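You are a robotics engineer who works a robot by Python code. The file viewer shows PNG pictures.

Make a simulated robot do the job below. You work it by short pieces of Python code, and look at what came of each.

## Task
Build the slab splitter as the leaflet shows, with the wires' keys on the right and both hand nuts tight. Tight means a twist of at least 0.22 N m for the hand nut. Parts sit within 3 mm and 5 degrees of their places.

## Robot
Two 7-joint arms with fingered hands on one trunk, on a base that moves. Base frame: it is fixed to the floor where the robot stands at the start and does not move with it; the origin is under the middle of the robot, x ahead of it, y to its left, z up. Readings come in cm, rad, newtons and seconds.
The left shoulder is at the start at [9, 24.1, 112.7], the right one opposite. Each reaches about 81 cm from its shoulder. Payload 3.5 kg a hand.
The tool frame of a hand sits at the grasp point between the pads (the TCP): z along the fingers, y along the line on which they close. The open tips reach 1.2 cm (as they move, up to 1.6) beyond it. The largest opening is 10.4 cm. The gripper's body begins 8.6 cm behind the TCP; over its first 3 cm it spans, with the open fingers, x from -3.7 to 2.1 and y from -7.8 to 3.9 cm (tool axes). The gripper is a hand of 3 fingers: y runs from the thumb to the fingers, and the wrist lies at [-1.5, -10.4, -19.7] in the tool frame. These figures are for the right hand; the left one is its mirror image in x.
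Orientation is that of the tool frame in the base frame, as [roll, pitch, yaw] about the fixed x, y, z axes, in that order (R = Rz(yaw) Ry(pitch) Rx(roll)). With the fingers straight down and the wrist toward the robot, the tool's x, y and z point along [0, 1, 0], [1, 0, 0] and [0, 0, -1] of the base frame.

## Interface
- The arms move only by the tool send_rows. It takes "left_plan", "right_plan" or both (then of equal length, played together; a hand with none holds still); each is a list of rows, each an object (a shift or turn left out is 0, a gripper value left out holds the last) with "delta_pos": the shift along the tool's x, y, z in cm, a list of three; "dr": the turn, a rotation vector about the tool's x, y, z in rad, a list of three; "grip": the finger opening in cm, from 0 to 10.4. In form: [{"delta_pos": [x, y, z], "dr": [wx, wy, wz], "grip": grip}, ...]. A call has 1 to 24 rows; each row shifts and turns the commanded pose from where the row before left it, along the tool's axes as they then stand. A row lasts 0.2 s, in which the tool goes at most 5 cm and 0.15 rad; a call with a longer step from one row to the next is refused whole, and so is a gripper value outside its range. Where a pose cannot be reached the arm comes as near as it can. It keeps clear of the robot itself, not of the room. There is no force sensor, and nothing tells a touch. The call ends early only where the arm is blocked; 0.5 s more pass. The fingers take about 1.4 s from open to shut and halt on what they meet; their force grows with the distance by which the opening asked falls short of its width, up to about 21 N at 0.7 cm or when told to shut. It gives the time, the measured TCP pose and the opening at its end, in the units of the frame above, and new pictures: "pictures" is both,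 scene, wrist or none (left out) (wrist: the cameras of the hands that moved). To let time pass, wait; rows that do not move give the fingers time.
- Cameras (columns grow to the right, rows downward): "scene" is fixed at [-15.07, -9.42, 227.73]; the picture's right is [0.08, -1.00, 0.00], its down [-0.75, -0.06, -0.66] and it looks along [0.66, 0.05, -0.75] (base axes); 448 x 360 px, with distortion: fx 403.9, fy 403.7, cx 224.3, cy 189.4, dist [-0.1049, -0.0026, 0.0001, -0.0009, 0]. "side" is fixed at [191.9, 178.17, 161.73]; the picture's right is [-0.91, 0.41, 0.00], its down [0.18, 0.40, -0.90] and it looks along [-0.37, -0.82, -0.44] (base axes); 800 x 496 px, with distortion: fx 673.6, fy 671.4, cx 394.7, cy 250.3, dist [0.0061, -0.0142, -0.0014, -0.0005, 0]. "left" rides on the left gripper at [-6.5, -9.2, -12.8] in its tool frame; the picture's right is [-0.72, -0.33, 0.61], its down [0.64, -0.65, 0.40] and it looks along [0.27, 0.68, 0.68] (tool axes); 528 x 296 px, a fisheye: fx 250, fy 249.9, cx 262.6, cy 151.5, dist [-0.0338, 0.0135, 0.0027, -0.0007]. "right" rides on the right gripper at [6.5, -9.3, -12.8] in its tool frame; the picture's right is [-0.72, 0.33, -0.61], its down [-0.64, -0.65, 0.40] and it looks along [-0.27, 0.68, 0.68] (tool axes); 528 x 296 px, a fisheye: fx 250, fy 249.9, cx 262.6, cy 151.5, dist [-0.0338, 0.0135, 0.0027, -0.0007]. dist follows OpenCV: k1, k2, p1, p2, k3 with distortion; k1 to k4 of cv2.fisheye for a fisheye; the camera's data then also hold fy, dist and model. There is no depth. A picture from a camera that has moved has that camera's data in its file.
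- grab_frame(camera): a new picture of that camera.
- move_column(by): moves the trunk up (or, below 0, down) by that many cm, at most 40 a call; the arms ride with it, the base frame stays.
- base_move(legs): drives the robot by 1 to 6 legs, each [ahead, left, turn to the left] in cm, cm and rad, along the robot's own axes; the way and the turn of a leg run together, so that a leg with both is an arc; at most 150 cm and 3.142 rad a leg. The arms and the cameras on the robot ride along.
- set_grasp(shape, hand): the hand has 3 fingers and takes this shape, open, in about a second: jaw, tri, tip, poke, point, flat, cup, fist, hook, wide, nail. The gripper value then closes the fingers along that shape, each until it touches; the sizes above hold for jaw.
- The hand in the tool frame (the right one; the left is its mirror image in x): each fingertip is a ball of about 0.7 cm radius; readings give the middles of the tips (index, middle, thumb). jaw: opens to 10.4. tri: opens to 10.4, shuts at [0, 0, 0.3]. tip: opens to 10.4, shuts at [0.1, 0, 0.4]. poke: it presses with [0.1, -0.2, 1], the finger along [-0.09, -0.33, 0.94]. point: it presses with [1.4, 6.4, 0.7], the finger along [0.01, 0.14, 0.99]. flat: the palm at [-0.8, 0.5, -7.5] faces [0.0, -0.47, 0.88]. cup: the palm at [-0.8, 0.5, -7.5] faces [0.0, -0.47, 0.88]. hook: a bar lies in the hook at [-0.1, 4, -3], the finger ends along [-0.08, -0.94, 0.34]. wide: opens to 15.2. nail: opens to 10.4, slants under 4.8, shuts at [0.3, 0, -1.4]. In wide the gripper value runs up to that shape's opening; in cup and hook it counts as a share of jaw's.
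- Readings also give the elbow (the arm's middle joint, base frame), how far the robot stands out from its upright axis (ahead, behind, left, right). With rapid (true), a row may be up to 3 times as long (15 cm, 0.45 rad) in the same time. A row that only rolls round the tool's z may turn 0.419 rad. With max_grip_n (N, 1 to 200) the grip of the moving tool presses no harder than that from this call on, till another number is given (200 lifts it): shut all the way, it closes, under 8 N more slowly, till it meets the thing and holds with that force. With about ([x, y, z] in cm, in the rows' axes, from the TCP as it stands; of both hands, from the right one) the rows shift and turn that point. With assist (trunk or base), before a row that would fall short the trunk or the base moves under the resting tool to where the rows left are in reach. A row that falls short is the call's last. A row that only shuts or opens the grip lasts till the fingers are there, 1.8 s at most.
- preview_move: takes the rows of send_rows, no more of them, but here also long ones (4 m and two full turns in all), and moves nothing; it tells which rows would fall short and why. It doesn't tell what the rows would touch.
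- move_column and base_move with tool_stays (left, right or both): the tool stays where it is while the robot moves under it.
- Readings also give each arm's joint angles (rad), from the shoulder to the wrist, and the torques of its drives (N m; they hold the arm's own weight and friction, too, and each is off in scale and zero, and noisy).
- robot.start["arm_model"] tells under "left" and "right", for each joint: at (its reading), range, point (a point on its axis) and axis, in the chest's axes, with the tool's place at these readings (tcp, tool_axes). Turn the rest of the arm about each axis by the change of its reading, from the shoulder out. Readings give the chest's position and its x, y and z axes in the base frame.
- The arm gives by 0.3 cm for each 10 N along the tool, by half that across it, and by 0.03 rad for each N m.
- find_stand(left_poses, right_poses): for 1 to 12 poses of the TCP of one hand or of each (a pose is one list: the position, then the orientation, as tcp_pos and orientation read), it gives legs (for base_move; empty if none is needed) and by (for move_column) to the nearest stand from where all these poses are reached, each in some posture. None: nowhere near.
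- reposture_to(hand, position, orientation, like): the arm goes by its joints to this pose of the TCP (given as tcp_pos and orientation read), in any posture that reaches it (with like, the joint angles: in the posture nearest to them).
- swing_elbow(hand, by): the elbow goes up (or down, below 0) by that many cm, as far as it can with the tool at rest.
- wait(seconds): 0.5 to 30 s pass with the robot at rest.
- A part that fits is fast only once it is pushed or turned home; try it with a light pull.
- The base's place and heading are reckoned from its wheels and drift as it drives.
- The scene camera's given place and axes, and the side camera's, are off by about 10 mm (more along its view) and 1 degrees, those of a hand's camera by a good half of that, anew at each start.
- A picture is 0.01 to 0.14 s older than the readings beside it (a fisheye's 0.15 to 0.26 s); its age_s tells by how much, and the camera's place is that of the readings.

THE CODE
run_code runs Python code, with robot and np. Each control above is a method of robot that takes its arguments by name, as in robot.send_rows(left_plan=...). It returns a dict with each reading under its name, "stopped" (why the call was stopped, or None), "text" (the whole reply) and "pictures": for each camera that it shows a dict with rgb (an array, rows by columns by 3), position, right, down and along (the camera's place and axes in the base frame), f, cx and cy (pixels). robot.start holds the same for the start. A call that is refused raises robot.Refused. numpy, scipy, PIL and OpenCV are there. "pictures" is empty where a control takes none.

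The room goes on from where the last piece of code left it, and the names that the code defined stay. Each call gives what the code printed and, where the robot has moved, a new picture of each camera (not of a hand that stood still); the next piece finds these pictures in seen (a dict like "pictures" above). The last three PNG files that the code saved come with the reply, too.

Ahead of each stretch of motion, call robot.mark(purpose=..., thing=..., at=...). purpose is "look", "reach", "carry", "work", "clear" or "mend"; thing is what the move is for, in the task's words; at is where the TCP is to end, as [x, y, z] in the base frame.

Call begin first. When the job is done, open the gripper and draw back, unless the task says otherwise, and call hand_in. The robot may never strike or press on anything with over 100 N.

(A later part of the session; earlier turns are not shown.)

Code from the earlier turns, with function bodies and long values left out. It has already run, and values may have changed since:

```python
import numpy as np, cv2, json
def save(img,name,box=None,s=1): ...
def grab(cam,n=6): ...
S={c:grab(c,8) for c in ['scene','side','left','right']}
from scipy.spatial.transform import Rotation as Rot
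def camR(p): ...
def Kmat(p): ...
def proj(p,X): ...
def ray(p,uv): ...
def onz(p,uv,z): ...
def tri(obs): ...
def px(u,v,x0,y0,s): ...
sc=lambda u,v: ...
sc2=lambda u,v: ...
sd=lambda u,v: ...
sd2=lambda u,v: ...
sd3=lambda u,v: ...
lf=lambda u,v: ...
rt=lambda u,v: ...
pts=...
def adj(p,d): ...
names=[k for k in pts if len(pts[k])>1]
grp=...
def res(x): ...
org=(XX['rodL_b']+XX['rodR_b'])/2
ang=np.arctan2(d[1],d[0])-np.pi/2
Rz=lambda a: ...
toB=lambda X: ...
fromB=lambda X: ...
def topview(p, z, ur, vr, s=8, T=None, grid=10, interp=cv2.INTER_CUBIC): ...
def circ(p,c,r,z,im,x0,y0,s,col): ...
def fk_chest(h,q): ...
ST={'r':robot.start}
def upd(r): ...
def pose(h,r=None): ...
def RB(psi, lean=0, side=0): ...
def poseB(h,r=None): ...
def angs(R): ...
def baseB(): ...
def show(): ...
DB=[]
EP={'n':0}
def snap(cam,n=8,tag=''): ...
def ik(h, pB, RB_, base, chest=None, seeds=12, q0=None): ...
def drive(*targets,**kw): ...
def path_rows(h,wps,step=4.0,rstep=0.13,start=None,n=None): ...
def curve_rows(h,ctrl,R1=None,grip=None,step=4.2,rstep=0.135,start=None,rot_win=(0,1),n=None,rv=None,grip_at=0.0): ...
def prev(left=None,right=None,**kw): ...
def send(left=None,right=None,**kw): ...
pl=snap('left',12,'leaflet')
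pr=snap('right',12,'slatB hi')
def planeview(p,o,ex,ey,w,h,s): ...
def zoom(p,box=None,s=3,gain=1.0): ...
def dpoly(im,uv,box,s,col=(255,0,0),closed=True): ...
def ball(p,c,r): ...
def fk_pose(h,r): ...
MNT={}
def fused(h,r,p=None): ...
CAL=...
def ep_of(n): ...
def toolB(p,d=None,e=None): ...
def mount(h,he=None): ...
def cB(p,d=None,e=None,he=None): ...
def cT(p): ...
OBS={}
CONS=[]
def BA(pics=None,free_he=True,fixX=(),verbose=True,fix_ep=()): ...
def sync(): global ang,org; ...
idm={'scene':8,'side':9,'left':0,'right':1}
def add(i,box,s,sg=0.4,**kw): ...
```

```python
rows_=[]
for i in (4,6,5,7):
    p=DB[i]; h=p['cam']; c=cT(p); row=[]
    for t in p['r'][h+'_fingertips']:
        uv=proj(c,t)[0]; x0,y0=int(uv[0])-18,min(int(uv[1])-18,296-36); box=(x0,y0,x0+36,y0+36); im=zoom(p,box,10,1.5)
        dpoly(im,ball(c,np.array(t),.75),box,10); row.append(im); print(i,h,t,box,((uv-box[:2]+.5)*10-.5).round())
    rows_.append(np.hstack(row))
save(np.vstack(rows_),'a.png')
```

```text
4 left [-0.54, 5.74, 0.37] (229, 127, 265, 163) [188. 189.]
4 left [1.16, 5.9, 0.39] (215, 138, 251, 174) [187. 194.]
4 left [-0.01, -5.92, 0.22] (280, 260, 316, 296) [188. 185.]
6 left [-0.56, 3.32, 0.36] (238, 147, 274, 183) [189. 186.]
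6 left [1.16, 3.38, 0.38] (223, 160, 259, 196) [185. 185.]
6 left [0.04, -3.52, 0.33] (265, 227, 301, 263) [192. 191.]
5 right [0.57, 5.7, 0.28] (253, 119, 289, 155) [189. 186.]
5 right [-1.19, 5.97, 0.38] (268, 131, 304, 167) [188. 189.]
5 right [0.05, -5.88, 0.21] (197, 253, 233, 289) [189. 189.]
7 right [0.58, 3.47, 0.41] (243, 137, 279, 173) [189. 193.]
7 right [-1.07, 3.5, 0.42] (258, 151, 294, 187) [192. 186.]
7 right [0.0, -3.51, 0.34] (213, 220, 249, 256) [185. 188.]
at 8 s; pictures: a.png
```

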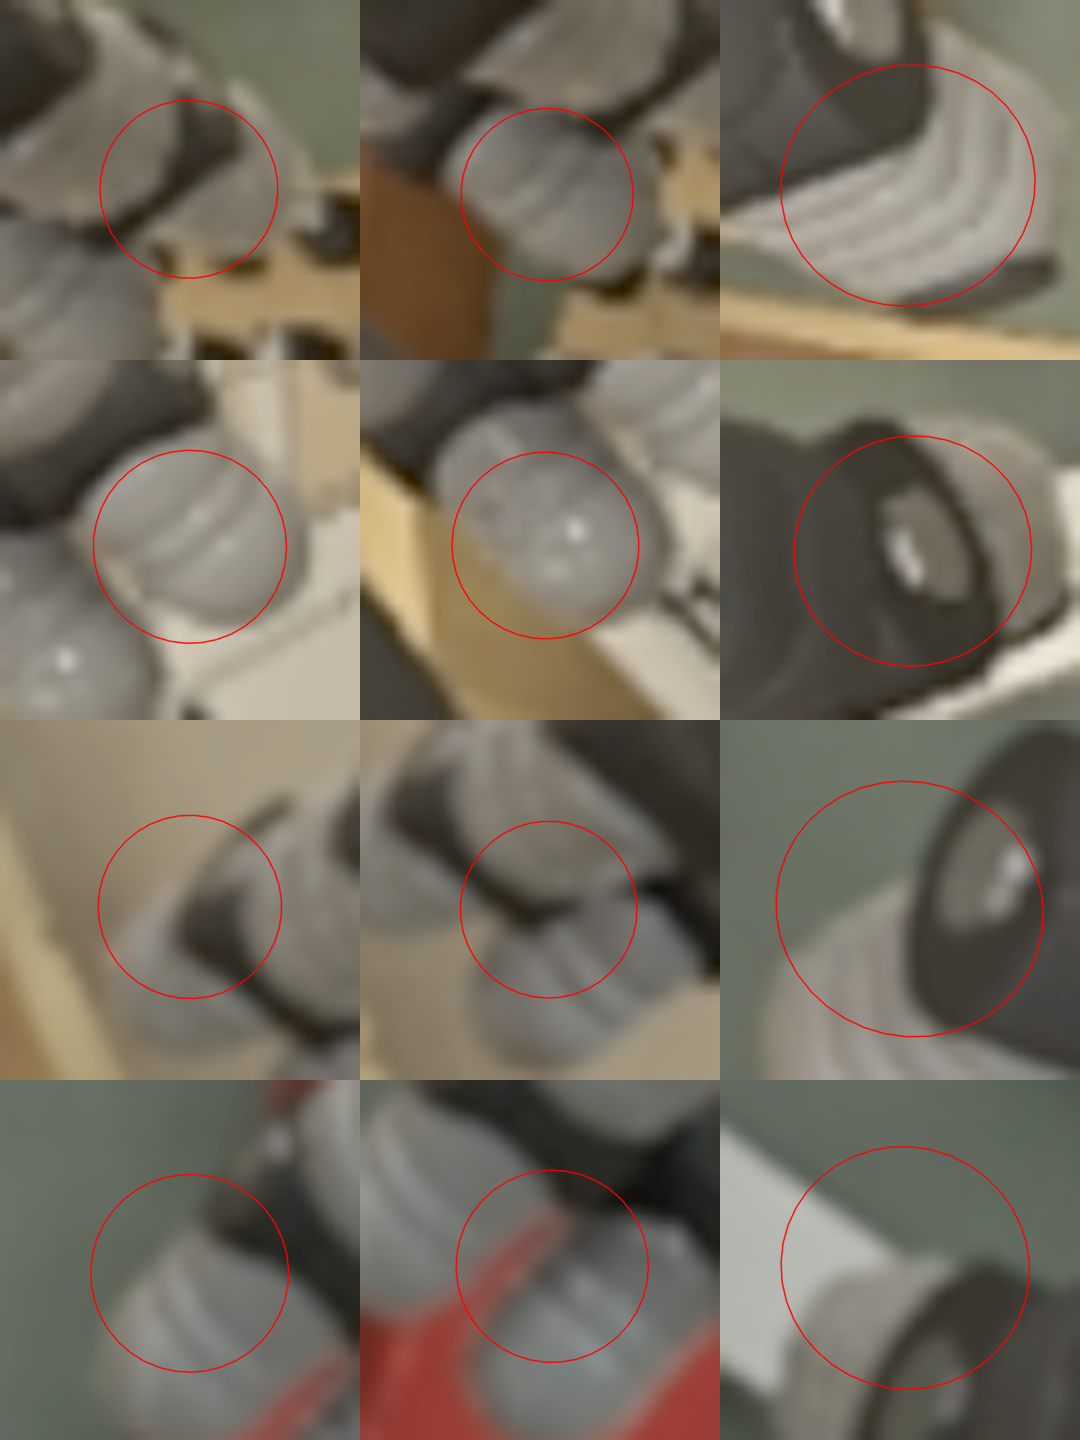

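```python
import inspect
TOBS=[]
def tadd(i,k,box,u,v,sg=1.0):
    p=DB[i]; TOBS.append((i,np.array(p['r'][p['cam']+'_fingertips'][k]),np.array(px(u,v,box[0],box[1],10)),sg))
tadd(4,1,(215,138),218,200); tadd(6,0,(238,147),220,179); tadd(6,1,(223,160),222,176); tadd(6,2,(265,227),238,165,1.5)
tadd(5,0,(253,119),189,252); tadd(5,1,(268,131),188,264); tadd(7,0,(243,137),180,282); tadd(7,1,(258,151),192,274); tadd(7,2,(213,220),162,285,1.5)
def tres(h,he):
    m,M=mount(h,he); r=[]
    for i,X,uv,sg in TOBS:
        p=DB[i]
        if p['cam']==h:
            q=dict(p); q['position']=m; q['right'],q['down'],q['along']=M.T; r+=list((proj(q,X)[0]-uv)/sg)
    return np.array(r)
EXTRA=[] # (vars, function of their values -> residuals)
for h in('left','right'): EXTRA.append(([('he',h)],lambda v,h=h: tres(h,v[0])))
def BA(pics=None,free_he=True,fixX=(),verbose=True,fix_ep=(),iters=12):
    ids=sorted({i for i,n in OBS if pics is None or i in pics})
    cnt={}
    for i,n in OBS:
        if i in ids: cnt[n]=cnt.get(n,0)+1
    nm=[n for n in cnt if cnt[n]>1 or n in CAL['X']]
    for n in nm:
        if n not in CAL['X']: CAL['X'][n]=tri([(cB(DB[i]),OBS[i,n][0]) for i in ids if (i,n) in OBS])[0]
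    key=lambda i: DB[i]['cam'] if DB[i]['cam'] in('scene','side') else i
    var=[]
    if free_he: var+=[('he',h) for h in('left','right')]
    var+=[('ep',e) for e in sorted({0 if isinstance(key(i),str) else DB[i]['ep'] for i in ids}) if e not in fix_ep]
    var+=[('pic',k) for k in dict.fromkeys(key(i) for i in ids)]+[('X',n) for n in nm if n not in fixX]
    for t,k in var:
        if t=='pic': CAL['pic'].setdefault(k,np.zeros(6))
        if t=='ep': ep_of(k)
    sl={}; o=0
    for v in var: n=len(CAL[v[0]][v[1]]); sl[v]=slice(o,o+n); o+=n
    x=np.concatenate([CAL[t][k] for t,k in var]); N=len(x)
    get=lambda x,t,k: x[sl[t,k]] if (t,k) in sl else CAL[t].get(k,np.zeros(6))
    per={i:[n for n in nm if (i,n) in OBS] for i in ids}
    def cam_of(x,i):
        p=DB[i]; fx=isinstance(key(i),str)
        return cB(p,get(x,'pic',key(i)),get(x,'ep',0 if fx else p['ep']),None if fx else get(x,'he',p['cam']))
    for it in range(iters):
        H=np.zeros((N,N)); g=np.zeros(N); errs={}
        for i in ids:
            ns=per[i]
            if not ns: continue
            p=DB[i]; X=np.array([get(x,'X',n) for n in ns]); uv=np.array([OBS[i,n][0] for n in ns]); sg=np.array([OBS[i,n][1] for n in ns])
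            c=cam_of(x,i); u0=proj(c,X); e=u0-uv
            for n,ee in zip(ns,e): errs[i,n]=ee
            z=np.linalg.norm(e,axis=1)/sg; w=1/sg/np.sqrt(np.sqrt(1+(z/1.5)**2) if it<4 else (1+(z/2.5)**2))
            vs=[v for v in [('pic',key(i)),('ep',0 if isinstance(key(i),str) else p['ep']),('he',p['cam'])] if v in sl]
            idx=np.concatenate([np.arange(N)[sl[v]] for v in vs]); Jc=[]
            for j in idx:
                x2=x.copy(); x2[j]+=1e-5; Jc.append((proj(cam_of(x2,i),X)-u0)/1e-5)
            Jc=np.stack(Jc,2)*w[:,None,None]; JX=np.stack([(proj(c,X+1e-4*np.eye(3)[j])-u0)/1e-4 for j in range(3)],2)*w[:,None,None]; ew=e*w[:,None]
            H[np.ix_(idx,idx)]+=np.einsum('nki,nkj->ij',Jc,Jc); g[idx]+=np.einsum('nki,nk->i',Jc,ew)
            for a,n in enumerate(ns):
                if ('X',n) in sl:
                    s=sl['X',n]; H[s,s]+=JX[a].T@JX[a]; g[s]+=JX[a].T@ew[a]; M=Jc[a].T@JX[a]; H[idx,s]+=M; H[s,idx]+=M.T
        for (t,k) in var:
            s=sl[t,k]
            if t=='he': sg=np.r_[[.35]*3,[.007]*3]; m=0
            elif t=='pic': sg=np.r_[[.8]*3,[.012]*3] if isinstance(k,str) else np.r_[[.035]*3,[.0012]*3]; m=0
            elif t=='ep': sg=np.array([20,20,.2]); m=x[s]
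            else: sg=np.array([20.]*3); m=x[s]
            H[s,s]+=np.diag(1/sg**2); g[s]+=(x[s]-m)/sg**2
        for vs,f in EXTRA+[([('X',n) for n in ns],lambda v,f=f:f(np.array(v))) for ns,f in CONS]:
            if not all(v[1] in CAL[v[0]] for v in vs) or not any(v in sl for v in vs): continue
            r0=np.atleast_1d(f([get(x,*v) for v in vs])); idx=np.concatenate([np.arange(N)[sl[v]] for v in vs if v in sl]); J=[]
            for j in idx:
                x2=x.copy(); x2[j]+=1e-5; J.append((np.atleast_1d(f([get(x2,*v) for v in vs]))-r0)/1e-5)
            J=np.array(J).T; H[np.ix_(idx,idx)]+=J.T@J; g[idx]+=J.T@r0
        dx=np.linalg.solve(H,-g); x=x+dx
        if np.abs(dx).max()<1e-3 and it>4: break
    for t,k in var: CAL[t][k]=x[sl[t,k]].copy()
    Cv=np.sqrt(np.diag(np.linalg.inv(H))); BA.sd={v:Cv[sl[v]] for v in var}; BA.errs=errs
    if verbose:
        for v in [v for v in var if v[0]=='he']+[v for v in var if v[0]=='ep'][-2:]: print(v,np.round(CAL[v[0]][v[1]],4).tolist(),'sd',np.round(BA.sd[v],4).tolist())
        for i in (ids[-verbose:] if verbose>1 else ids):
            e=np.array([errs[i,n] for n in per[i]])
            if len(e): print('pic',i,DB[i]['cam'],DB[i]['tag'],len(e),'med %.2f'%np.median(np.linalg.norm(e,axis=1)),CAL['pic'][key(i)],[(n,errs[i,n].round(1).tolist()) for n in per[i] if np.linalg.norm(errs[i,n])>3.5*OBS[i,n][1]][:4])
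    sync()
def handmask(p):
    m=np.ones(p['rgb'].shape[:2],np.uint8)
    if p['cam'] in('left','right'):
        h=p['cam']; c=cT(p); t=p['r'][h+'_fingertips']; u=proj(c,np.array(t)); sgn=1 if h=='right' else -1; cx=262.6
        M=lambda a:[(cx+sgn*(x-cx),y) for x,y in a]
        poly=M([(528,120),(470,135),(350,82),(325,88)])+[tuple(u[0]+[0,-26]),tuple(u[0]+[-sgn*18,0]),tuple(u[1]+[-sgn*14,18]),tuple(u[1]+[sgn*14,12])]+M([(270,215)])+[tuple(u[2]+[0,-18]),tuple(u[2]+[-sgn*20,0]),tuple(u[2]+[-sgn*10,24])]+M([(260,296),(528,296)])
        cv2.fillPoly(m,[np.array(poly,np.int32)],0)
        Y,X=np.mgrid[:296,:528]; m[np.hypot(X-262.6,Y-151.5)>262]=0
    return m
def warp(p,c,o,ex,ey,w,h,s,mask=None):
    X,Y=np.meshgrid(np.arange(int(round(w*s)))/s,np.arange(int(round(h*s)))/s)
    Pw=np.array(o)+X.reshape(-1,1)*ex+Y.reshape(-1,1)*ey
    uv=proj(c,Pw).reshape(X.shape+(2,)).astype(np.float32)
    im=cv2.remap(p['rgb'].astype(np.float32),uv[...,0],uv[...,1],cv2.INTER_CUBIC)
    m=cv2.remap(handmask(p) if mask is None else mask,uv[...,0],uv[...,1],cv2.INTER_NEAREST)
    return im,m
def peak(r):
    y,x=np.unravel_index(np.argmax(r),r.shape)
    if not(0<y<r.shape[0]-1 and 0<x<r.shape[1]-1): return None
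    f=r[y-1:y+2,x-1:x+2]; g=np.array([(f[1,2]-f[1,0])/2,(f[2,1]-f[0,1])/2]); hxy=(f[2,2]+f[0,0]-f[0,2]-f[2,0])/4
    Hh=np.array([[f[1,2]+f[1,0]-2*f[1,1],hxy],[hxy,f[2,1]+f[0,1]-2*f[1,1]]])
    if np.linalg.det(Hh)<=0: return None
    return np.array([x,y])-np.clip(np.linalg.solve(Hh,g),-1,1),r[y,x]
def match_plane(prefix,ref,others,o,ex,ey,w,h,s=10,half=1.6,search=1.0,nmax=60,mind=2.2,thr=.8,sg=.3,blur=1.2,q=.05):
    o=np.array(o,float); ex=np.array(ex,float); ey=np.array(ey,float)
    def W(i):
        c=cB(DB[i]); im,m=warp(DB[i],c,o,ex,ey,w,h,s); g=cv2.GaussianBlur(im,(0,0),blur); g=g-cv2.GaussianBlur(g,(0,0),8)
        return g,cv2.erode(m,np.ones((2*hp+3,2*hp+3),np.uint8),borderValue=0),c
    hp=int(half*s); sp_=int(search*s)
    g0,m0,c0=W(ref); m0[:hp+sp_+1]=0; m0[-hp-sp_-1:]=0; m0[:,:hp+sp_+1]=0; m0[:,-hp-sp_-1:]=0
    cs=cv2.goodFeaturesToTrack(g0.mean(2),nmax,q,mind*s,mask=m0,blockSize=hp)
    if cs is None: return
    for k in [k for k in OBS if k[1].startswith(prefix+'#')]: OBS.pop(k); CAL['X'].pop(k[1],None)
    Ws={i:W(i) for i in others}; tot={i:0 for i in others}
    for j,(x,y) in enumerate(cs[:,0].astype(int)):
        n='%s#%d'%(prefix,j); T=g0[y-hp:y+hp+1,x-hp:x+hp+1]; ok=0
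        for i,(g,m,c) in Ws.items():
            if not m[y,x]: continue
            pk=peak(cv2.matchTemplate(g[y-hp-sp_:y+hp+sp_+1,x-hp-sp_:x+hp+sp_+1],T,cv2.TM_CCOEFF_NORMED))
            if pk and pk[1]>thr:
                xx,yy=pk[0]+[x-sp_,y-sp_]; OBS[i,n]=(proj(c,o+ex*xx/s+ey*yy/s)[0],sg); ok+=1; tot[i]+=1
        if ok: X=o+ex*x/s+ey*y/s; OBS[ref,n]=(proj(c0,X)[0],sg); CAL['X'][n]=X
    print(prefix,tot)
BA(verbose=False)
def leaf():
    X=CAL['X']; ex=X['leaf_TR']-X['leaf_TL']; ex/=np.linalg.norm(ex); ey=X['leaf_BL']+X['leaf_BR']-X['leaf_TL']-X['leaf_TR']; ey-=ex*(ey@ex); ey/=np.linalg.norm(ey); return X['leaf_TL']-ex-ey,ex,ey,44,32
for it in range(2):
    match_plane('lf',4,[0,1,2,3,5,6,8],*leaf(),thr=.75,blur=2,search=1.3,nmax=70)
    BA(verbose=it==1)
print({h:tres(h,CAL['he'][h]).round(1) for h in('left','right')})
for n in CAL['X']:
    if n.startswith(('slat','eyeA','brd')): print(n,CAL['X'][n],BA.sd.get(('X',n)))
```

```text
lf {0: 34, 1: 41, 2: 62, 3: 44, 5: 64, 6: 42, 8: 70}
lf {0: 33, 1: 42, 2: 60, 3: 44, 5: 64, 6: 41, 8: 70}
('he', 'left') [-0.0596, -0.1167, -0.6187, 0.0078, -0.0093, -0.0032] sd [0.0674, 0.0714, 0.0703, 0.0013, 0.0013, 0.002]
('he', 'right') [-0.2816, 0.575, 0.1243, 0.0008, -0.007, -0.0052] sd [0.0697, 0.0663, 0.0756, 0.0013, 0.0016, 0.002]
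('ep', 0) [104.8902, 11.5068, -0.5872] sd [0.1748, 0.1533, 0.0037]
('ep', 1) [104.544, 12.2877, -0.5829] sd [0.1695, 0.1357, 0.0037]
pic 0 left start 45 med 0.13 [ 0.017  0.008 -0.04  -0.     0.002  0.001] []
pic 1 right start 50 med 0.11 [-0.011  0.009 -0.059 -0.002  0.002  0.001] []
pic 2 left raised 60 med 0.06 [-0.005 -0.015  0.033 -0.001 -0.002 -0.001] []
pic 3 right raised 44 med 0.09 [-0.001 -0.003  0.038  0.001 -0.002  0.   ] []
pic 4 left stand1 85 med 0.08 [ 0.021  0.013 -0.036  0.001 -0.     0.   ] []
pic 5 right stand1 79 med 0.06 [-0.026 -0.045 -0.045 -0.001  0.001  0.001] [('stamp_e', [0.3, 2.0])]
pic 6 left leaflet 41 med 0.08 [-0.034  0.007  0.048 -0.001  0.     0.001] []
pic 7 right slatB hi 13 med 0.27 [ 0.038  0.025  0.062  0.002  0.001 -0.003] [('eyeA_R', [2.4, -0.3]), ('slatA_h1', [3.1, 0.7]), ('slatA_h2', [2.4, 0.1]), ('leaf_TR', [4.7, 0.2])]
pic 8 scene fixed 110 med 0.08 [-0.479 -0.232 -0.437 -0.005 -0.001 -0.005] []
pic 9 side fixed 26 med 0.13 [ 0.362  0.673  0.386  0.     0.004 -0.015] []
{'left': array([ 0.2, -1. ,  0.4,  0.2, -0.2,  0.2, -0.6,  0.5]), 'right': array([-0.5,  0.3, -0.5, -0.7,  0.1, -1.4, -0.8, -1.3,  0.4, -0.4])}
eyeA_L [ -6.912 -27.283  86.586] [0.137 0.147 0.115]
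eyeA_R [ -6.07  -50.372  86.595] [0.193 0.15  0.115]
brd_FL [-12.039  14.776  87.818] [0.115 0.194 0.127]
brd_BL [11.991 14.776 87.819] [0.11  0.194 0.127]
brd_BR [ 11.993 -15.092  87.818] [0.109 0.142 0.127]
brd_FR [-12.041 -15.093  87.817] [0.115 0.143 0.127]
slatA_h1 [  0.025 -27.087  86.845] [0.137 0.145 0.112]
slatA_h2 [  0.37  -43.185  86.846] [0.175 0.148 0.112]
slatC_h1 [43.048  0.123 86.846] [0.215 0.256 0.113]
slatC_h2 [ 43.043 -16.093  86.846] [0.21  0.238 0.113]
slatB_h1 [ 18.907 -75.455  86.848] [0.268 0.171 0.112]
slatB_h2 [ 35.103 -75.911  86.846] [0.293 0.214 0.113]
at 8 s; pictures: none, as the robot has not moved
```

```python
pl2=snap('left',12,'leaflet b'); pr2=snap('right',12,'slatB hi b')
for a,b in((DB[6],pl2),(DB[7],pr2)):
    g0=cv2.cvtColor(a['rgb'],cv2.COLOR_RGB2GRAY); g1=cv2.cvtColor(b['rgb'],cv2.COLOR_RGB2GRAY)
    cs=cv2.goodFeaturesToTrack(g0,40,.05,15,mask=handmask(a)); n,st,er=cv2.calcOpticalFlowPyrLK(g0,g1,cs,None)
    print(a['age_s'],b['age_s'],np.median(n-cs,0),np.abs(n-cs).max(0))
for k,e in BA.errs.items():
    if k[0]==7: print(k,e)
im=zoom(pr2,(0,0,340,296),4.2,1.2); c=cB(DB[7])
for n in CAL['X']:
    if '#' not in n:
        uv=(proj(c,CAL['X'][n])[0]+.5)*4.2-.5; cv2.drawMarker(im,tuple(uv.round().astype(int).tolist()),(255,0,0),cv2.MARKER_CROSS,12,1)
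save(im,'a.png')
```

```text
0.217 0.225 [[-0.505 -0.87 ]] [[1.162 1.364]]
0.253 0.261 [[ 3.209 -2.407]] [[8.943 5.246]]
(7, 'eyeA_R') [ 2.368 -0.322]
(7, 'slatA_h1') [3.076 0.693]
(7, 'slatA_h2') [2.424 0.138]
(7, 'leaf_TR') [4.674 0.204]
(7, 'leaf_BR') [-0.169 -0.059]
(7, 'stamp_c') [ 0.914 -0.724]
(7, 'stamp_e') [ 0.191 -0.146]
(7, 'slatB_h1') [0.14  0.121]
(7, 'star') [-0.266  0.039]
(7, 'O1') [-0.181 -0.022]
(7, 'O2') [-0.154  0.036]
(7, 'foot') [0.276 0.017]
(7, 'gray_h') [-0.035  0.042]
at 8 s; pictures: a.png
```

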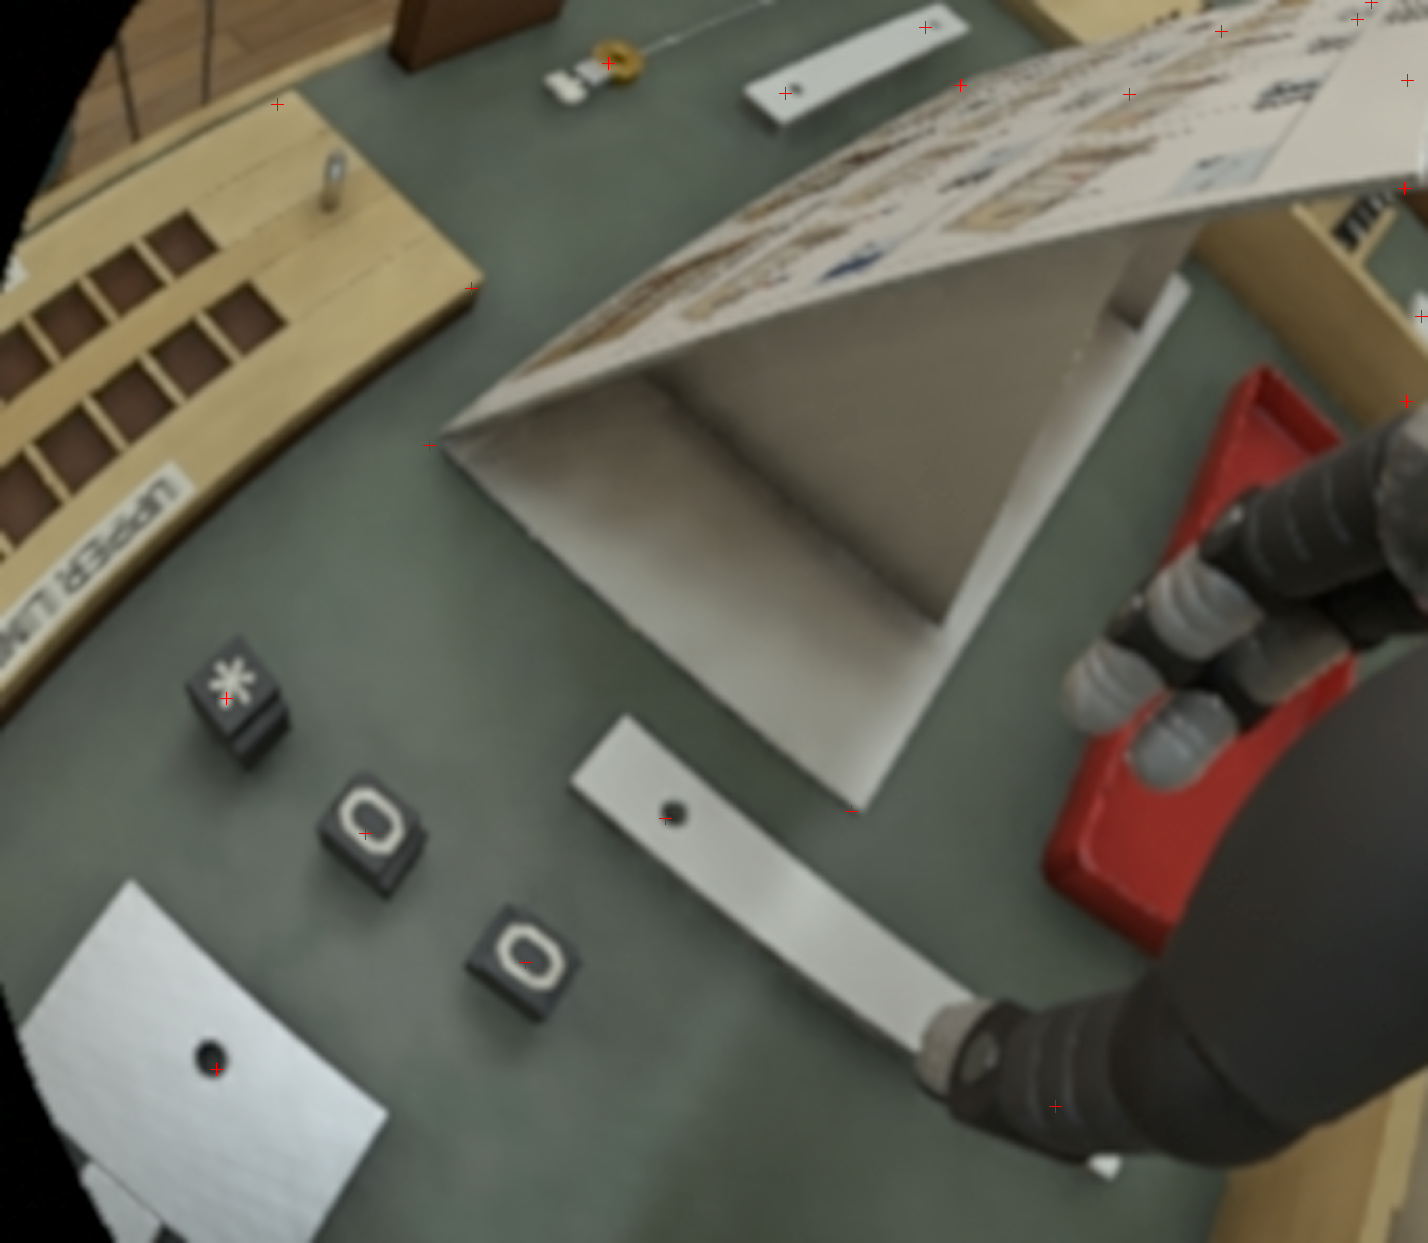

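```python
BASRC='''
def BA(pics=None,free_he=True,fixX=(),verbose=True,fix_ep=(),iters=12):
    ids=sorted({i for i,n in OBS if pics is None or i in pics})
    cnt={}
    for i,n in OBS:
        if i in ids: cnt[n]=cnt.get(n,0)+1
    nm=[n for n in cnt if cnt[n]>1 or n in CAL['X']]
    for n in nm:
        if n not in CAL['X']: CAL['X'][n]=tri([(cB(DB[i]),OBS[i,n][0]) for i in ids if (i,n) in OBS])[0]
    key=lambda i: DB[i]['cam'] if DB[i]['cam'] in('scene','side') else i
    var=[]
    if free_he: var+=[('he',h) for h in('left','right')]
    var+=[('ep',e) for e in sorted({0 if isinstance(key(i),str) else DB[i]['ep'] for i in ids}) if e not in fix_ep]
    var+=[('pic',k) for k in dict.fromkeys(key(i) for i in ids)]+[('X',n) for n in nm if n not in fixX]
    for t,k in var:
        if t=='pic': CAL['pic'].setdefault(k,np.zeros(6))
        if t=='ep': ep_of(k)
    sl={}; o=0
    for v in var: n=len(CAL[v[0]][v[1]]); sl[v]=slice(o,o+n); o+=n
    x=np.concatenate([CAL[t][k] for t,k in var]); N=len(x)
    get=lambda x,t,k: x[sl[t,k]] if (t,k) in sl else CAL[t].get(k,np.zeros(6))
    per={i:[n for n in nm if (i,n) in OBS] for i in ids}
    def cam_of(x,i):
        p=DB[i]; fx=isinstance(key(i),str)
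        return cB(p,get(x,'pic',key(i)),get(x,'ep',0 if fx else p['ep']),None if fx else get(x,'he',p['cam']))
    for it in range(iters):
        H=np.zeros((N,N)); g=np.zeros(N); errs={}
        for i in ids:
            ns=per[i]
            if not ns: continue
            p=DB[i]; X=np.array([get(x,'X',n) for n in ns]); uv=np.array([OBS[i,n][0] for n in ns]); sg=np.array([OBS[i,n][1] for n in ns])
            c=cam_of(x,i); u0=proj(c,X); e=u0-uv
            for n,ee in zip(ns,e): errs[i,n]=ee
            z=np.linalg.norm(e,axis=1)/sg; w=1/sg/np.sqrt(np.sqrt(1+(z/1.5)**2) if it<4 else (1+(z/2.5)**2))
            vs=[v for v in [('pic',key(i)),('ep',0 if isinstance(key(i),str) else p['ep']),('he',p['cam'])] if v in sl]
            idx=np.concatenate([np.arange(N)[sl[v]] for v in vs]); Jc=[]
            for j in idx:
                x2=x.copy(); x2[j]+=1e-5; Jc.append((proj(cam_of(x2,i),X)-u0)/1e-5)
            Jc=np.stack(Jc,2)*w[:,None,None]; JX=np.stack([(proj(c,X+1e-4*np.eye(3)[j])-u0)/1e-4 for j in range(3)],2)*w[:,None,None]; ew=e*w[:,None]
            H[np.ix_(idx,idx)]+=np.einsum('nki,nkj->ij',Jc,Jc); g[idx]+=np.einsum('nki,nk->i',Jc,ew)
            for a,n in enumerate(ns):
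                if ('X',n) in sl:
                    s=sl['X',n]; H[s,s]+=JX[a].T@JX[a]; g[s]+=JX[a].T@ew[a]; M=Jc[a].T@JX[a]; H[idx,s]+=M; H[s,idx]+=M.T
        for (t,k) in var:
            s=sl[t,k]
            if t=='he': sg=np.r_[[.35]*3,[.007]*3]; m=0
            elif t=='pic': sg=pic_sigma(k); m=0
            elif t=='ep': sg=np.array([20,20,.2]); m=x[s]
            else: sg=np.array([20.]*3); m=x[s]
            H[s,s]+=np.diag(1/sg**2); g[s]+=(x[s]-m)/sg**2
        for vs,f in EXTRA+[([('X',n) for n in ns],lambda v,f=f:f(np.array(v))) for ns,f in CONS]:
            if not all(v[1] in CAL[v[0]] for v in vs) or not any(v in sl for v in vs): continue
            r0=np.atleast_1d(f([get(x,*v) for v in vs])); idx=np.concatenate([np.arange(N)[sl[v]] for v in vs if v in sl]); J=[]
            for j in idx:
                x2=x.copy(); x2[j]+=1e-5; J.append((np.atleast_1d(f([get(x2,*v) for v in vs]))-r0)/1e-5)
            J=np.array(J).T; H[np.ix_(idx,idx)]+=J.T@J; g[idx]+=J.T@r0
        dx=np.linalg.solve(H,-g); x=x+dx
        if np.abs(dx).max()<1e-3 and it>4: break
    for t,k in var: CAL[t][k]=x[sl[t,k]].copy()
    Cv=np.sqrt(np.diag(np.linalg.inv(H))); BA.sd={v:Cv[sl[v]] for v in var}; BA.errs=errs
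    if verbose:
        for v in [v for v in var if v[0]=='he']+[v for v in var if v[0]=='ep'][-2:]: print(v,np.round(CAL[v[0]][v[1]],4).tolist(),'sd',np.round(BA.sd[v],4).tolist())
        for i in (ids[-verbose:] if verbose>1 else ids):
            e=np.array([errs[i,n] for n in per[i]])
            if len(e): print('pic',i,DB[i]['cam'],DB[i]['tag'],len(e),'med %.2f'%np.median(np.linalg.norm(e,axis=1)),CAL['pic'][key(i)],[(n,errs[i,n].round(1).tolist()) for n in per[i] if np.linalg.norm(errs[i,n])>3.5*OBS[i,n][1]][:4])
    sync()
'''
exec(BASRC)
LOOSE={2:3,3:3,4:3,5:3,6:15,7:15}
def pic_sigma(k): return np.r_[[.8]*3,[.012]*3] if isinstance(k,str) else np.r_[[.035]*3,[.0012]*3]*LOOSE.get(k,1)
for k in [k for k in OBS if k[0]==7]: OBS.pop(k)
add(11,(0,0),4.2,eyeA_R=(618,60),slatA_h1=(936,24),slatA_h2=(795,89),leaf_BR=(441,432),stamp_c=(485,277),stamp_e=(295,90),slatB_h1=(674,812),star=(231,680),O1=(371,818),O2=(531,955),foot=(862,811),gray_h=(211,1058))
match_plane('lf',4,[0,1,2,3,5,10,8],*leaf(),thr=.75,blur=2,search=1.0,nmax=70)
def blob(i,X,r,dark=True,plane=None,c=None,srch=0.6,ret=False,feat=None):
    """centre of a round spot of radius r on a level plane near X"""
    p=DB[i]; c=c or cB(p); X=np.array(X,float); s=30; w=2*(r*2+srch); ex,ey=(np.array([1.,0,0]),np.array([0,1.,0])) if plane is None else plane
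    o=X-(ex+ey)*w/2; im,m=warp(p,c,o,ex,ey,w,w,s); g=im.mean(2) if feat is None else feat(im)
    if dark: g=-g
    Y,Xg=np.mgrid[:g.shape[0],:g.shape[1]]/s; d=cv2.GaussianBlur(g,(0,0),r*s*.6)-cv2.GaussianBlur(g,(0,0),r*s*1.3); d[np.hypot(Xg-w/2,Y-w/2)>srch]=-1e9
    y,x=np.array(np.unravel_index(np.argmax(d),d.shape))/s
    for it in range(6):
        rr=np.hypot(Xg-x,Y-y); bg=np.median(g[(rr>1.5*r)&(rr<1.9*r)]); pk=np.percentile(g[rr<r],70); wgt=np.clip(((g-bg)/(pk-bg+1e-6)-.2)/.5,0,1)*(rr<1.6*r); x,y=(wgt*Xg).sum()/wgt.sum(),(wgt*Y).sum()/wgt.sum()
    Pt=o+ex*x+ey*y
    return (Pt,np.sqrt(wgt.sum()/np.pi)/s,pk-bg,m[int(y*s),int(x*s)]) if ret else proj(c,Pt)[0]
def obs_blob(i,n,r,sg=.25,minc=15,**kw):
    c=cB(DB[i]); uv=proj(c,CAL['X'][n])[0]; H_,W_=DB[i]['rgb'].shape[:2]
    if not(4<uv[0]<W_-4 and 4<uv[1]<H_-4): return
    Pt,rr,con,ok=blob(i,CAL['X'][n],r,ret=True,**kw)
    if ok and con>minc: OBS[i,n]=(proj(c,Pt)[0],sg); return Pt,rr,con
BA(verbose=False)
for i in [0,1,2,3,4,5,10,11]:
    for n,r in [('slatA_h1',.4),('slatA_h2',.4),('slatB_h1',.4),('slatB_h2',.4),('eyeA_L',.4),('eyeA_R',.4),('fenceA_h1',.4),('fenceA_h2',.4)]:
        if n.startswith('slatB') and i not in(5,11): continue
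        if n=='slatB_h2' and i==11: continue
        o=obs_blob(i,n,r,srch=.5 if n[0]=='s' else .3)
        if o and i>=10: print(i,n,o)
BA()
print({h:tres(h,CAL['he'][h]).round(1) for h in('left','right')})
for n in CAL['X']:
    if n.startswith(('slat','eyeA','brd')): print(n,CAL['X'][n],BA.sd.get(('X',n)))
```

```text
lf {0: 33, 1: 40, 2: 62, 3: 44, 5: 64, 10: 42, 8: 70}
10 slatA_h2 (array([  0.37 , -42.973,  87.188]), np.float32(0.45083278), np.float32(144.63625))
10 eyeA_R (array([ -6.07 , -50.158,  86.911]), np.float32(0.4805425), np.float32(161.53908))
10 fenceA_h1 (array([-11.827, -51.445,  91.477]), np.float32(0.4594406), np.float32(63.267445))
11 slatA_h1 (array([ -0.033, -26.861,  87.189]), np.float32(0.49757442), np.float32(29.03775))
11 slatA_h2 (array([  0.351, -42.937,  87.188]), np.float32(0.45874628), np.float32(62.8767))
11 slatB_h1 (array([ 18.918, -75.192,  87.186]), np.float32(0.42412412), np.float32(112.074455))
11 eyeA_R (array([ -6.136, -50.154,  86.911]), np.float32(0.44392464), np.float32(33.883774))
('he', 'left') [-0.1094, -0.0754, -0.5941, 0.0082, -0.0074, -0.0053] sd [0.0785, 0.0795, 0.0789, 0.0017, 0.0017, 0.0022]
('he', 'right') [-0.2876, 0.6099, 0.1127, 0.0017, -0.0053, -0.0088] sd [0.069, 0.068, 0.085, 0.0017, 0.0018, 0.0021]
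('ep', 0) [104.5811, 11.5503, -0.5865] sd [0.1808, 0.1536, 0.0037]
('ep', 1) [104.3728, 12.1558, -0.5827] sd [0.1774, 0.1403, 0.0038]
pic 0 left start 45 med 0.05 [ 0.008 -0.003 -0.007 -0.001  0.     0.   ] []
pic 1 right start 48 med 0.08 [ 0.012  0.013 -0.011 -0.    -0.     0.   ] []
pic 2 left raised 68 med 0.05 [-0.097 -0.032  0.135 -0.001 -0.003 -0.003] []
pic 3 right raised 50 med 0.07 [-0.082 -0.049  0.109  0.003 -0.003 -0.001] []
pic 4 left stand1 85 med 0.06 [ 0.06  -0.029 -0.013  0.001  0.001 -0.001] []
pic 5 right stand1 79 med 0.05 [-0.003 -0.05  -0.017  0.001  0.    -0.   ] []
pic 8 scene fixed 110 med 0.07 [-0.264 -0.272 -0.731 -0.004 -0.001 -0.003] []
pic 9 side fixed 26 med 0.13 [ 0.11   0.048  0.523  0.     0.004 -0.015] []
pic 10 left leaflet b 45 med 0.05 [ 0.006  0.006 -0.002  0.    -0.     0.001] []
pic 11 right slatB hi b 12 med 0.11 [-0.012  0.003 -0.003 -0.001  0.     0.   ] []
{'left': array([ 0.2, -1. ,  0.4,  0.4, -0.2,  0.3, -0.7,  0.7]), 'right': array([ 0. ,  1.2,  0.1,  0.2,  0.5, -0.5, -0.3, -0.4,  0.6,  0.2])}
eyeA_L [ -6.888 -27.177  86.926] [0.128 0.136 0.107]
eyeA_R [ -6.058 -50.167  86.937] [0.184 0.146 0.105]
brd_FL [-12.005  14.754  88.132] [0.114 0.194 0.13 ]
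brd_BL [11.932 14.754 88.132] [0.109 0.194 0.13 ]
brd_BR [ 11.934 -15.048  88.132] [0.108 0.141 0.13 ]
brd_FR [-12.008 -15.049  88.13 ] [0.115 0.142 0.13 ]
slatA_h1 [  0.016 -26.967  87.17 ] [0.128 0.134 0.108]
slatA_h2 [  0.388 -42.974  87.172] [0.165 0.14  0.107]
slatC_h1 [42.768  0.109 87.169] [0.216 0.254 0.109]
slatC_h2 [ 42.762 -16.031  87.169] [0.211 0.236 0.109]
slatB_h1 [ 18.917 -75.174  87.166] [0.262 0.174 0.108]
slatB_h2 [ 34.928 -75.543  87.169] [0.279 0.211 0.109]
at 8 s; pictures: none, as the robot has not moved
```

```python
sdn=grab('side',6); sdn['cam']='side'; c=cB(sdn); c0=cB(DB[9])
def prof(p,c,P_,R_,s=30):
    im,m=warp(p,c,P_+R_@[0,-18,-26],R_[:,1],R_[:,2],28,30,s,mask=np.ones(p['rgb'].shape[:2],np.uint8)); im=(255*(np.clip(im,0,255)/255)**.7).astype(np.uint8).copy()
    for y in range(-18,10,2):
        for z in range(-26,4,2): cv2.circle(im,((y+18)*s,(z+26)*s),3 if y==0 or z==0 else 1,(255,255,0),-1)
    return im
P_,R_=poseB('left'); a=prof(sdn,c,P_,R_,26)
e=CAL['ep'][0]; P0,R0_=pose('right',robot.start); b=prof(DB[9],c0,Rz(-e[2])@(P0-[e[0],e[1],0]),Rz(-e[2])@R0_,26)
save(np.hstack([a,b]),'a.png')
```

```text
at 8 s; pictures: a.png
```

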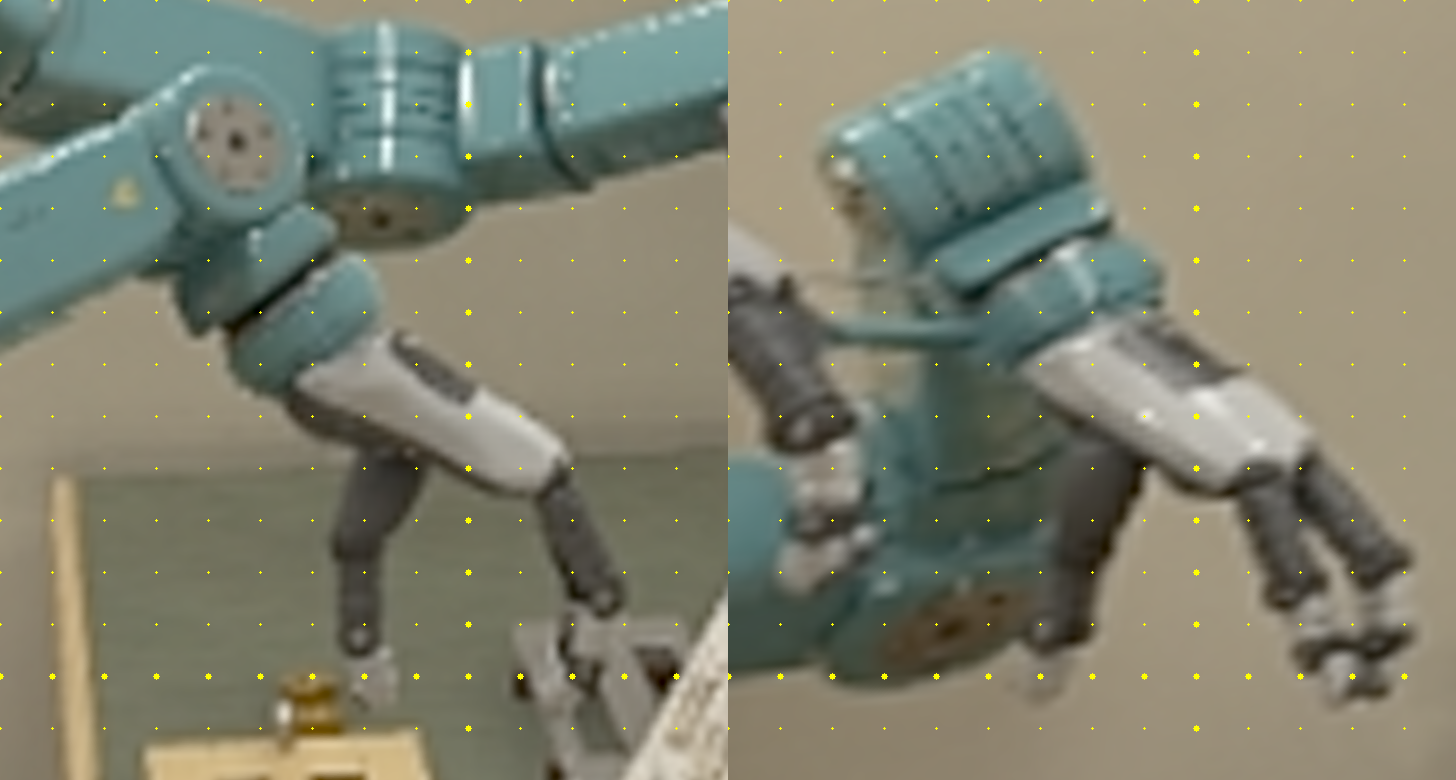

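```python
def settle(t=0.5): return upd(robot.wait(seconds=t))
def poseB(h,r=None):
    r=r or ST['r']; p,R=fused(h,r); return toB(p),Rz(-ang)@R
L=curve_rows('left',[[0.12,-32,99],[0.12,-31.5,91]],RB(1.3),grip=4.4,n=5)
Rr=curve_rows('right',[[26.9,-76,99],[26.9,-75.4,91]],RB(88.7),grip=4.4,n=5)
print(prev(L,Rr)); print(prev(None,Rr+path_rows('right',[([26.9,-75.4,87.1],None,None)],start=(np.array([26.9,-75.4,91]),RB(88.7)))))
```

```text
every row is in reach
left fingertips at the last pose, as now bent (base frame): [[89.7, -16.4, 90.8], [90.6, -14.9, 90.8], [84.2, -12.2, 90.9]]
right fingertips at the last pose, as now bent (base frame): [[87.0, -62.3, 90.7], [88.4, -63.3, 90.7], [83.5, -68.5, 90.8]]
every row is in reach
right fingertips at the last pose, as now bent (base frame): [[87.0, -62.4, 86.8], [88.4, -63.3, 86.8], [83.5, -68.5, 86.9]]
at 8 s; pictures: scene, side
```

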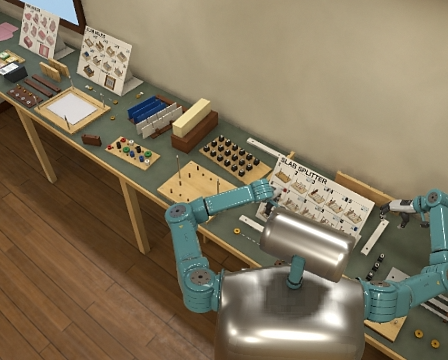

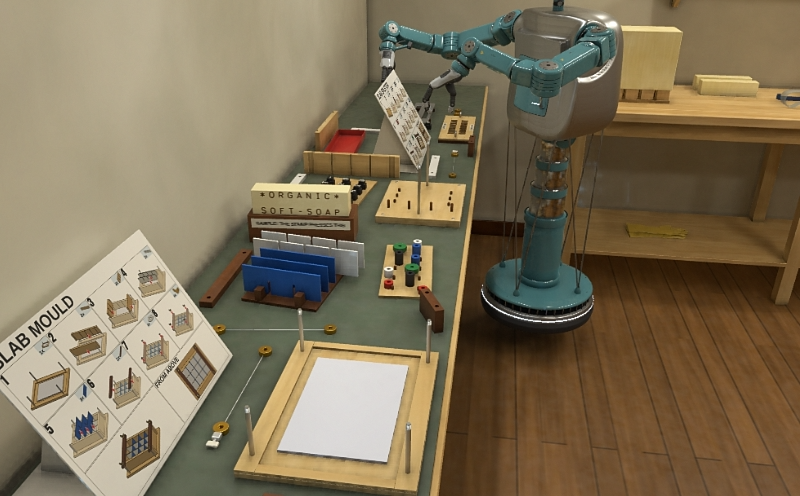

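```python
robot.mark(purpose='reach',thing='slats',at=list(fromB([26.9,-75.4,87.2])))
send(L,Rr); show(); settle(); show()
pl=snap('left',12,'A hover'); pr=snap('right',12,'B hover')
def boxlines(c0,dirv,L_,W_,z0,z1):
    d=np.array([dirv[0],dirv[1],0.]); d/=np.linalg.norm(d); n=np.array([-d[1],d[0],0]); c0=np.array([c0[0],c0[1],0.]); out=[]
    cs=[c0+a*d*L_/2+b*n*W_/2 for a,b in((1,1),(1,-1),(-1,-1),(-1,1),(1,1))]
    for z in(z0,z1): out.append(np.concatenate([np.linspace(a,b,15) for a,b in zip(cs[:-1],cs[1:])])+[0,0,z])
    return out
def ring(c0,r,n=24):
    t=np.linspace(0,2*np.pi,n); return np.array(c0)+np.stack([r*np.cos(t),r*np.sin(t),0*t],1)
def overlay(p,curves,box=(0,0,528,296),s=2.8,c=None,gain=1.2,col=(255,0,0)):
    im=zoom(p,box,s,gain); c=c or cB(p)
    for k in curves: dpoly(im,proj(c,k),box,s,col,False)
    return im
def slatc(a,b,top=None):
    a=np.array(a); b=np.array(b); z=a[2]; return boxlines((a+b)/2,b-a,22,3,z-1,z)+[ring(a,.42),ring(b,.42)]
X=CAL['X']
save(overlay(pl,slatc(X['slatA_h1'],X['slatA_h2']),(150,40,450,296),4.5),'a.png')
save(overlay(pr,slatc(X['slatB_h1'],X['slatB_h2']),(80,40,380,296),4.5),'b.png')
```

```text
t 9.4 base [-42.569 -70.274  33.727] chest [32.9, -23.09, 127.33] pitch 4.6
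left [  0.055 -31.208  91.189] [ 0.962  0.108 -0.354] open 4.39 jaw elbow [-37.617 -23.849 114.94 ] q [1.171, 0.489, -1.365, 1.403, 0.913, -0.862, 0.424]
right [ 27.    -75.302  91.237] [88.987 -0.144  0.052] open 4.39 jaw elbow [  1.174 -92.801 114.23 ] q [0.942, 0.73, -0.49, 0.752, 1.452, -1.332, -1.304]
t 9.9 base [-42.569 -70.274  33.727] chest [32.88, -23.09, 127.33] pitch 4.6
left [  0.037 -31.247  91.222] [ 0.965  0.13  -0.231] open 4.39 jaw elbow [-37.617 -23.849 114.94 ] q [1.171, 0.489, -1.365, 1.405, 0.911, -0.864, 0.426]
right [ 27.009 -75.308  91.279] [88.974 -0.192 -0.043] open 4.39 jaw elbow [  1.403 -92.95  113.84 ] q [0.941, 0.731, -0.49, 0.756, 1.452, -1.33, -1.302]
at 10 s; pictures: scene, right, left, side, a.png, b.png
```

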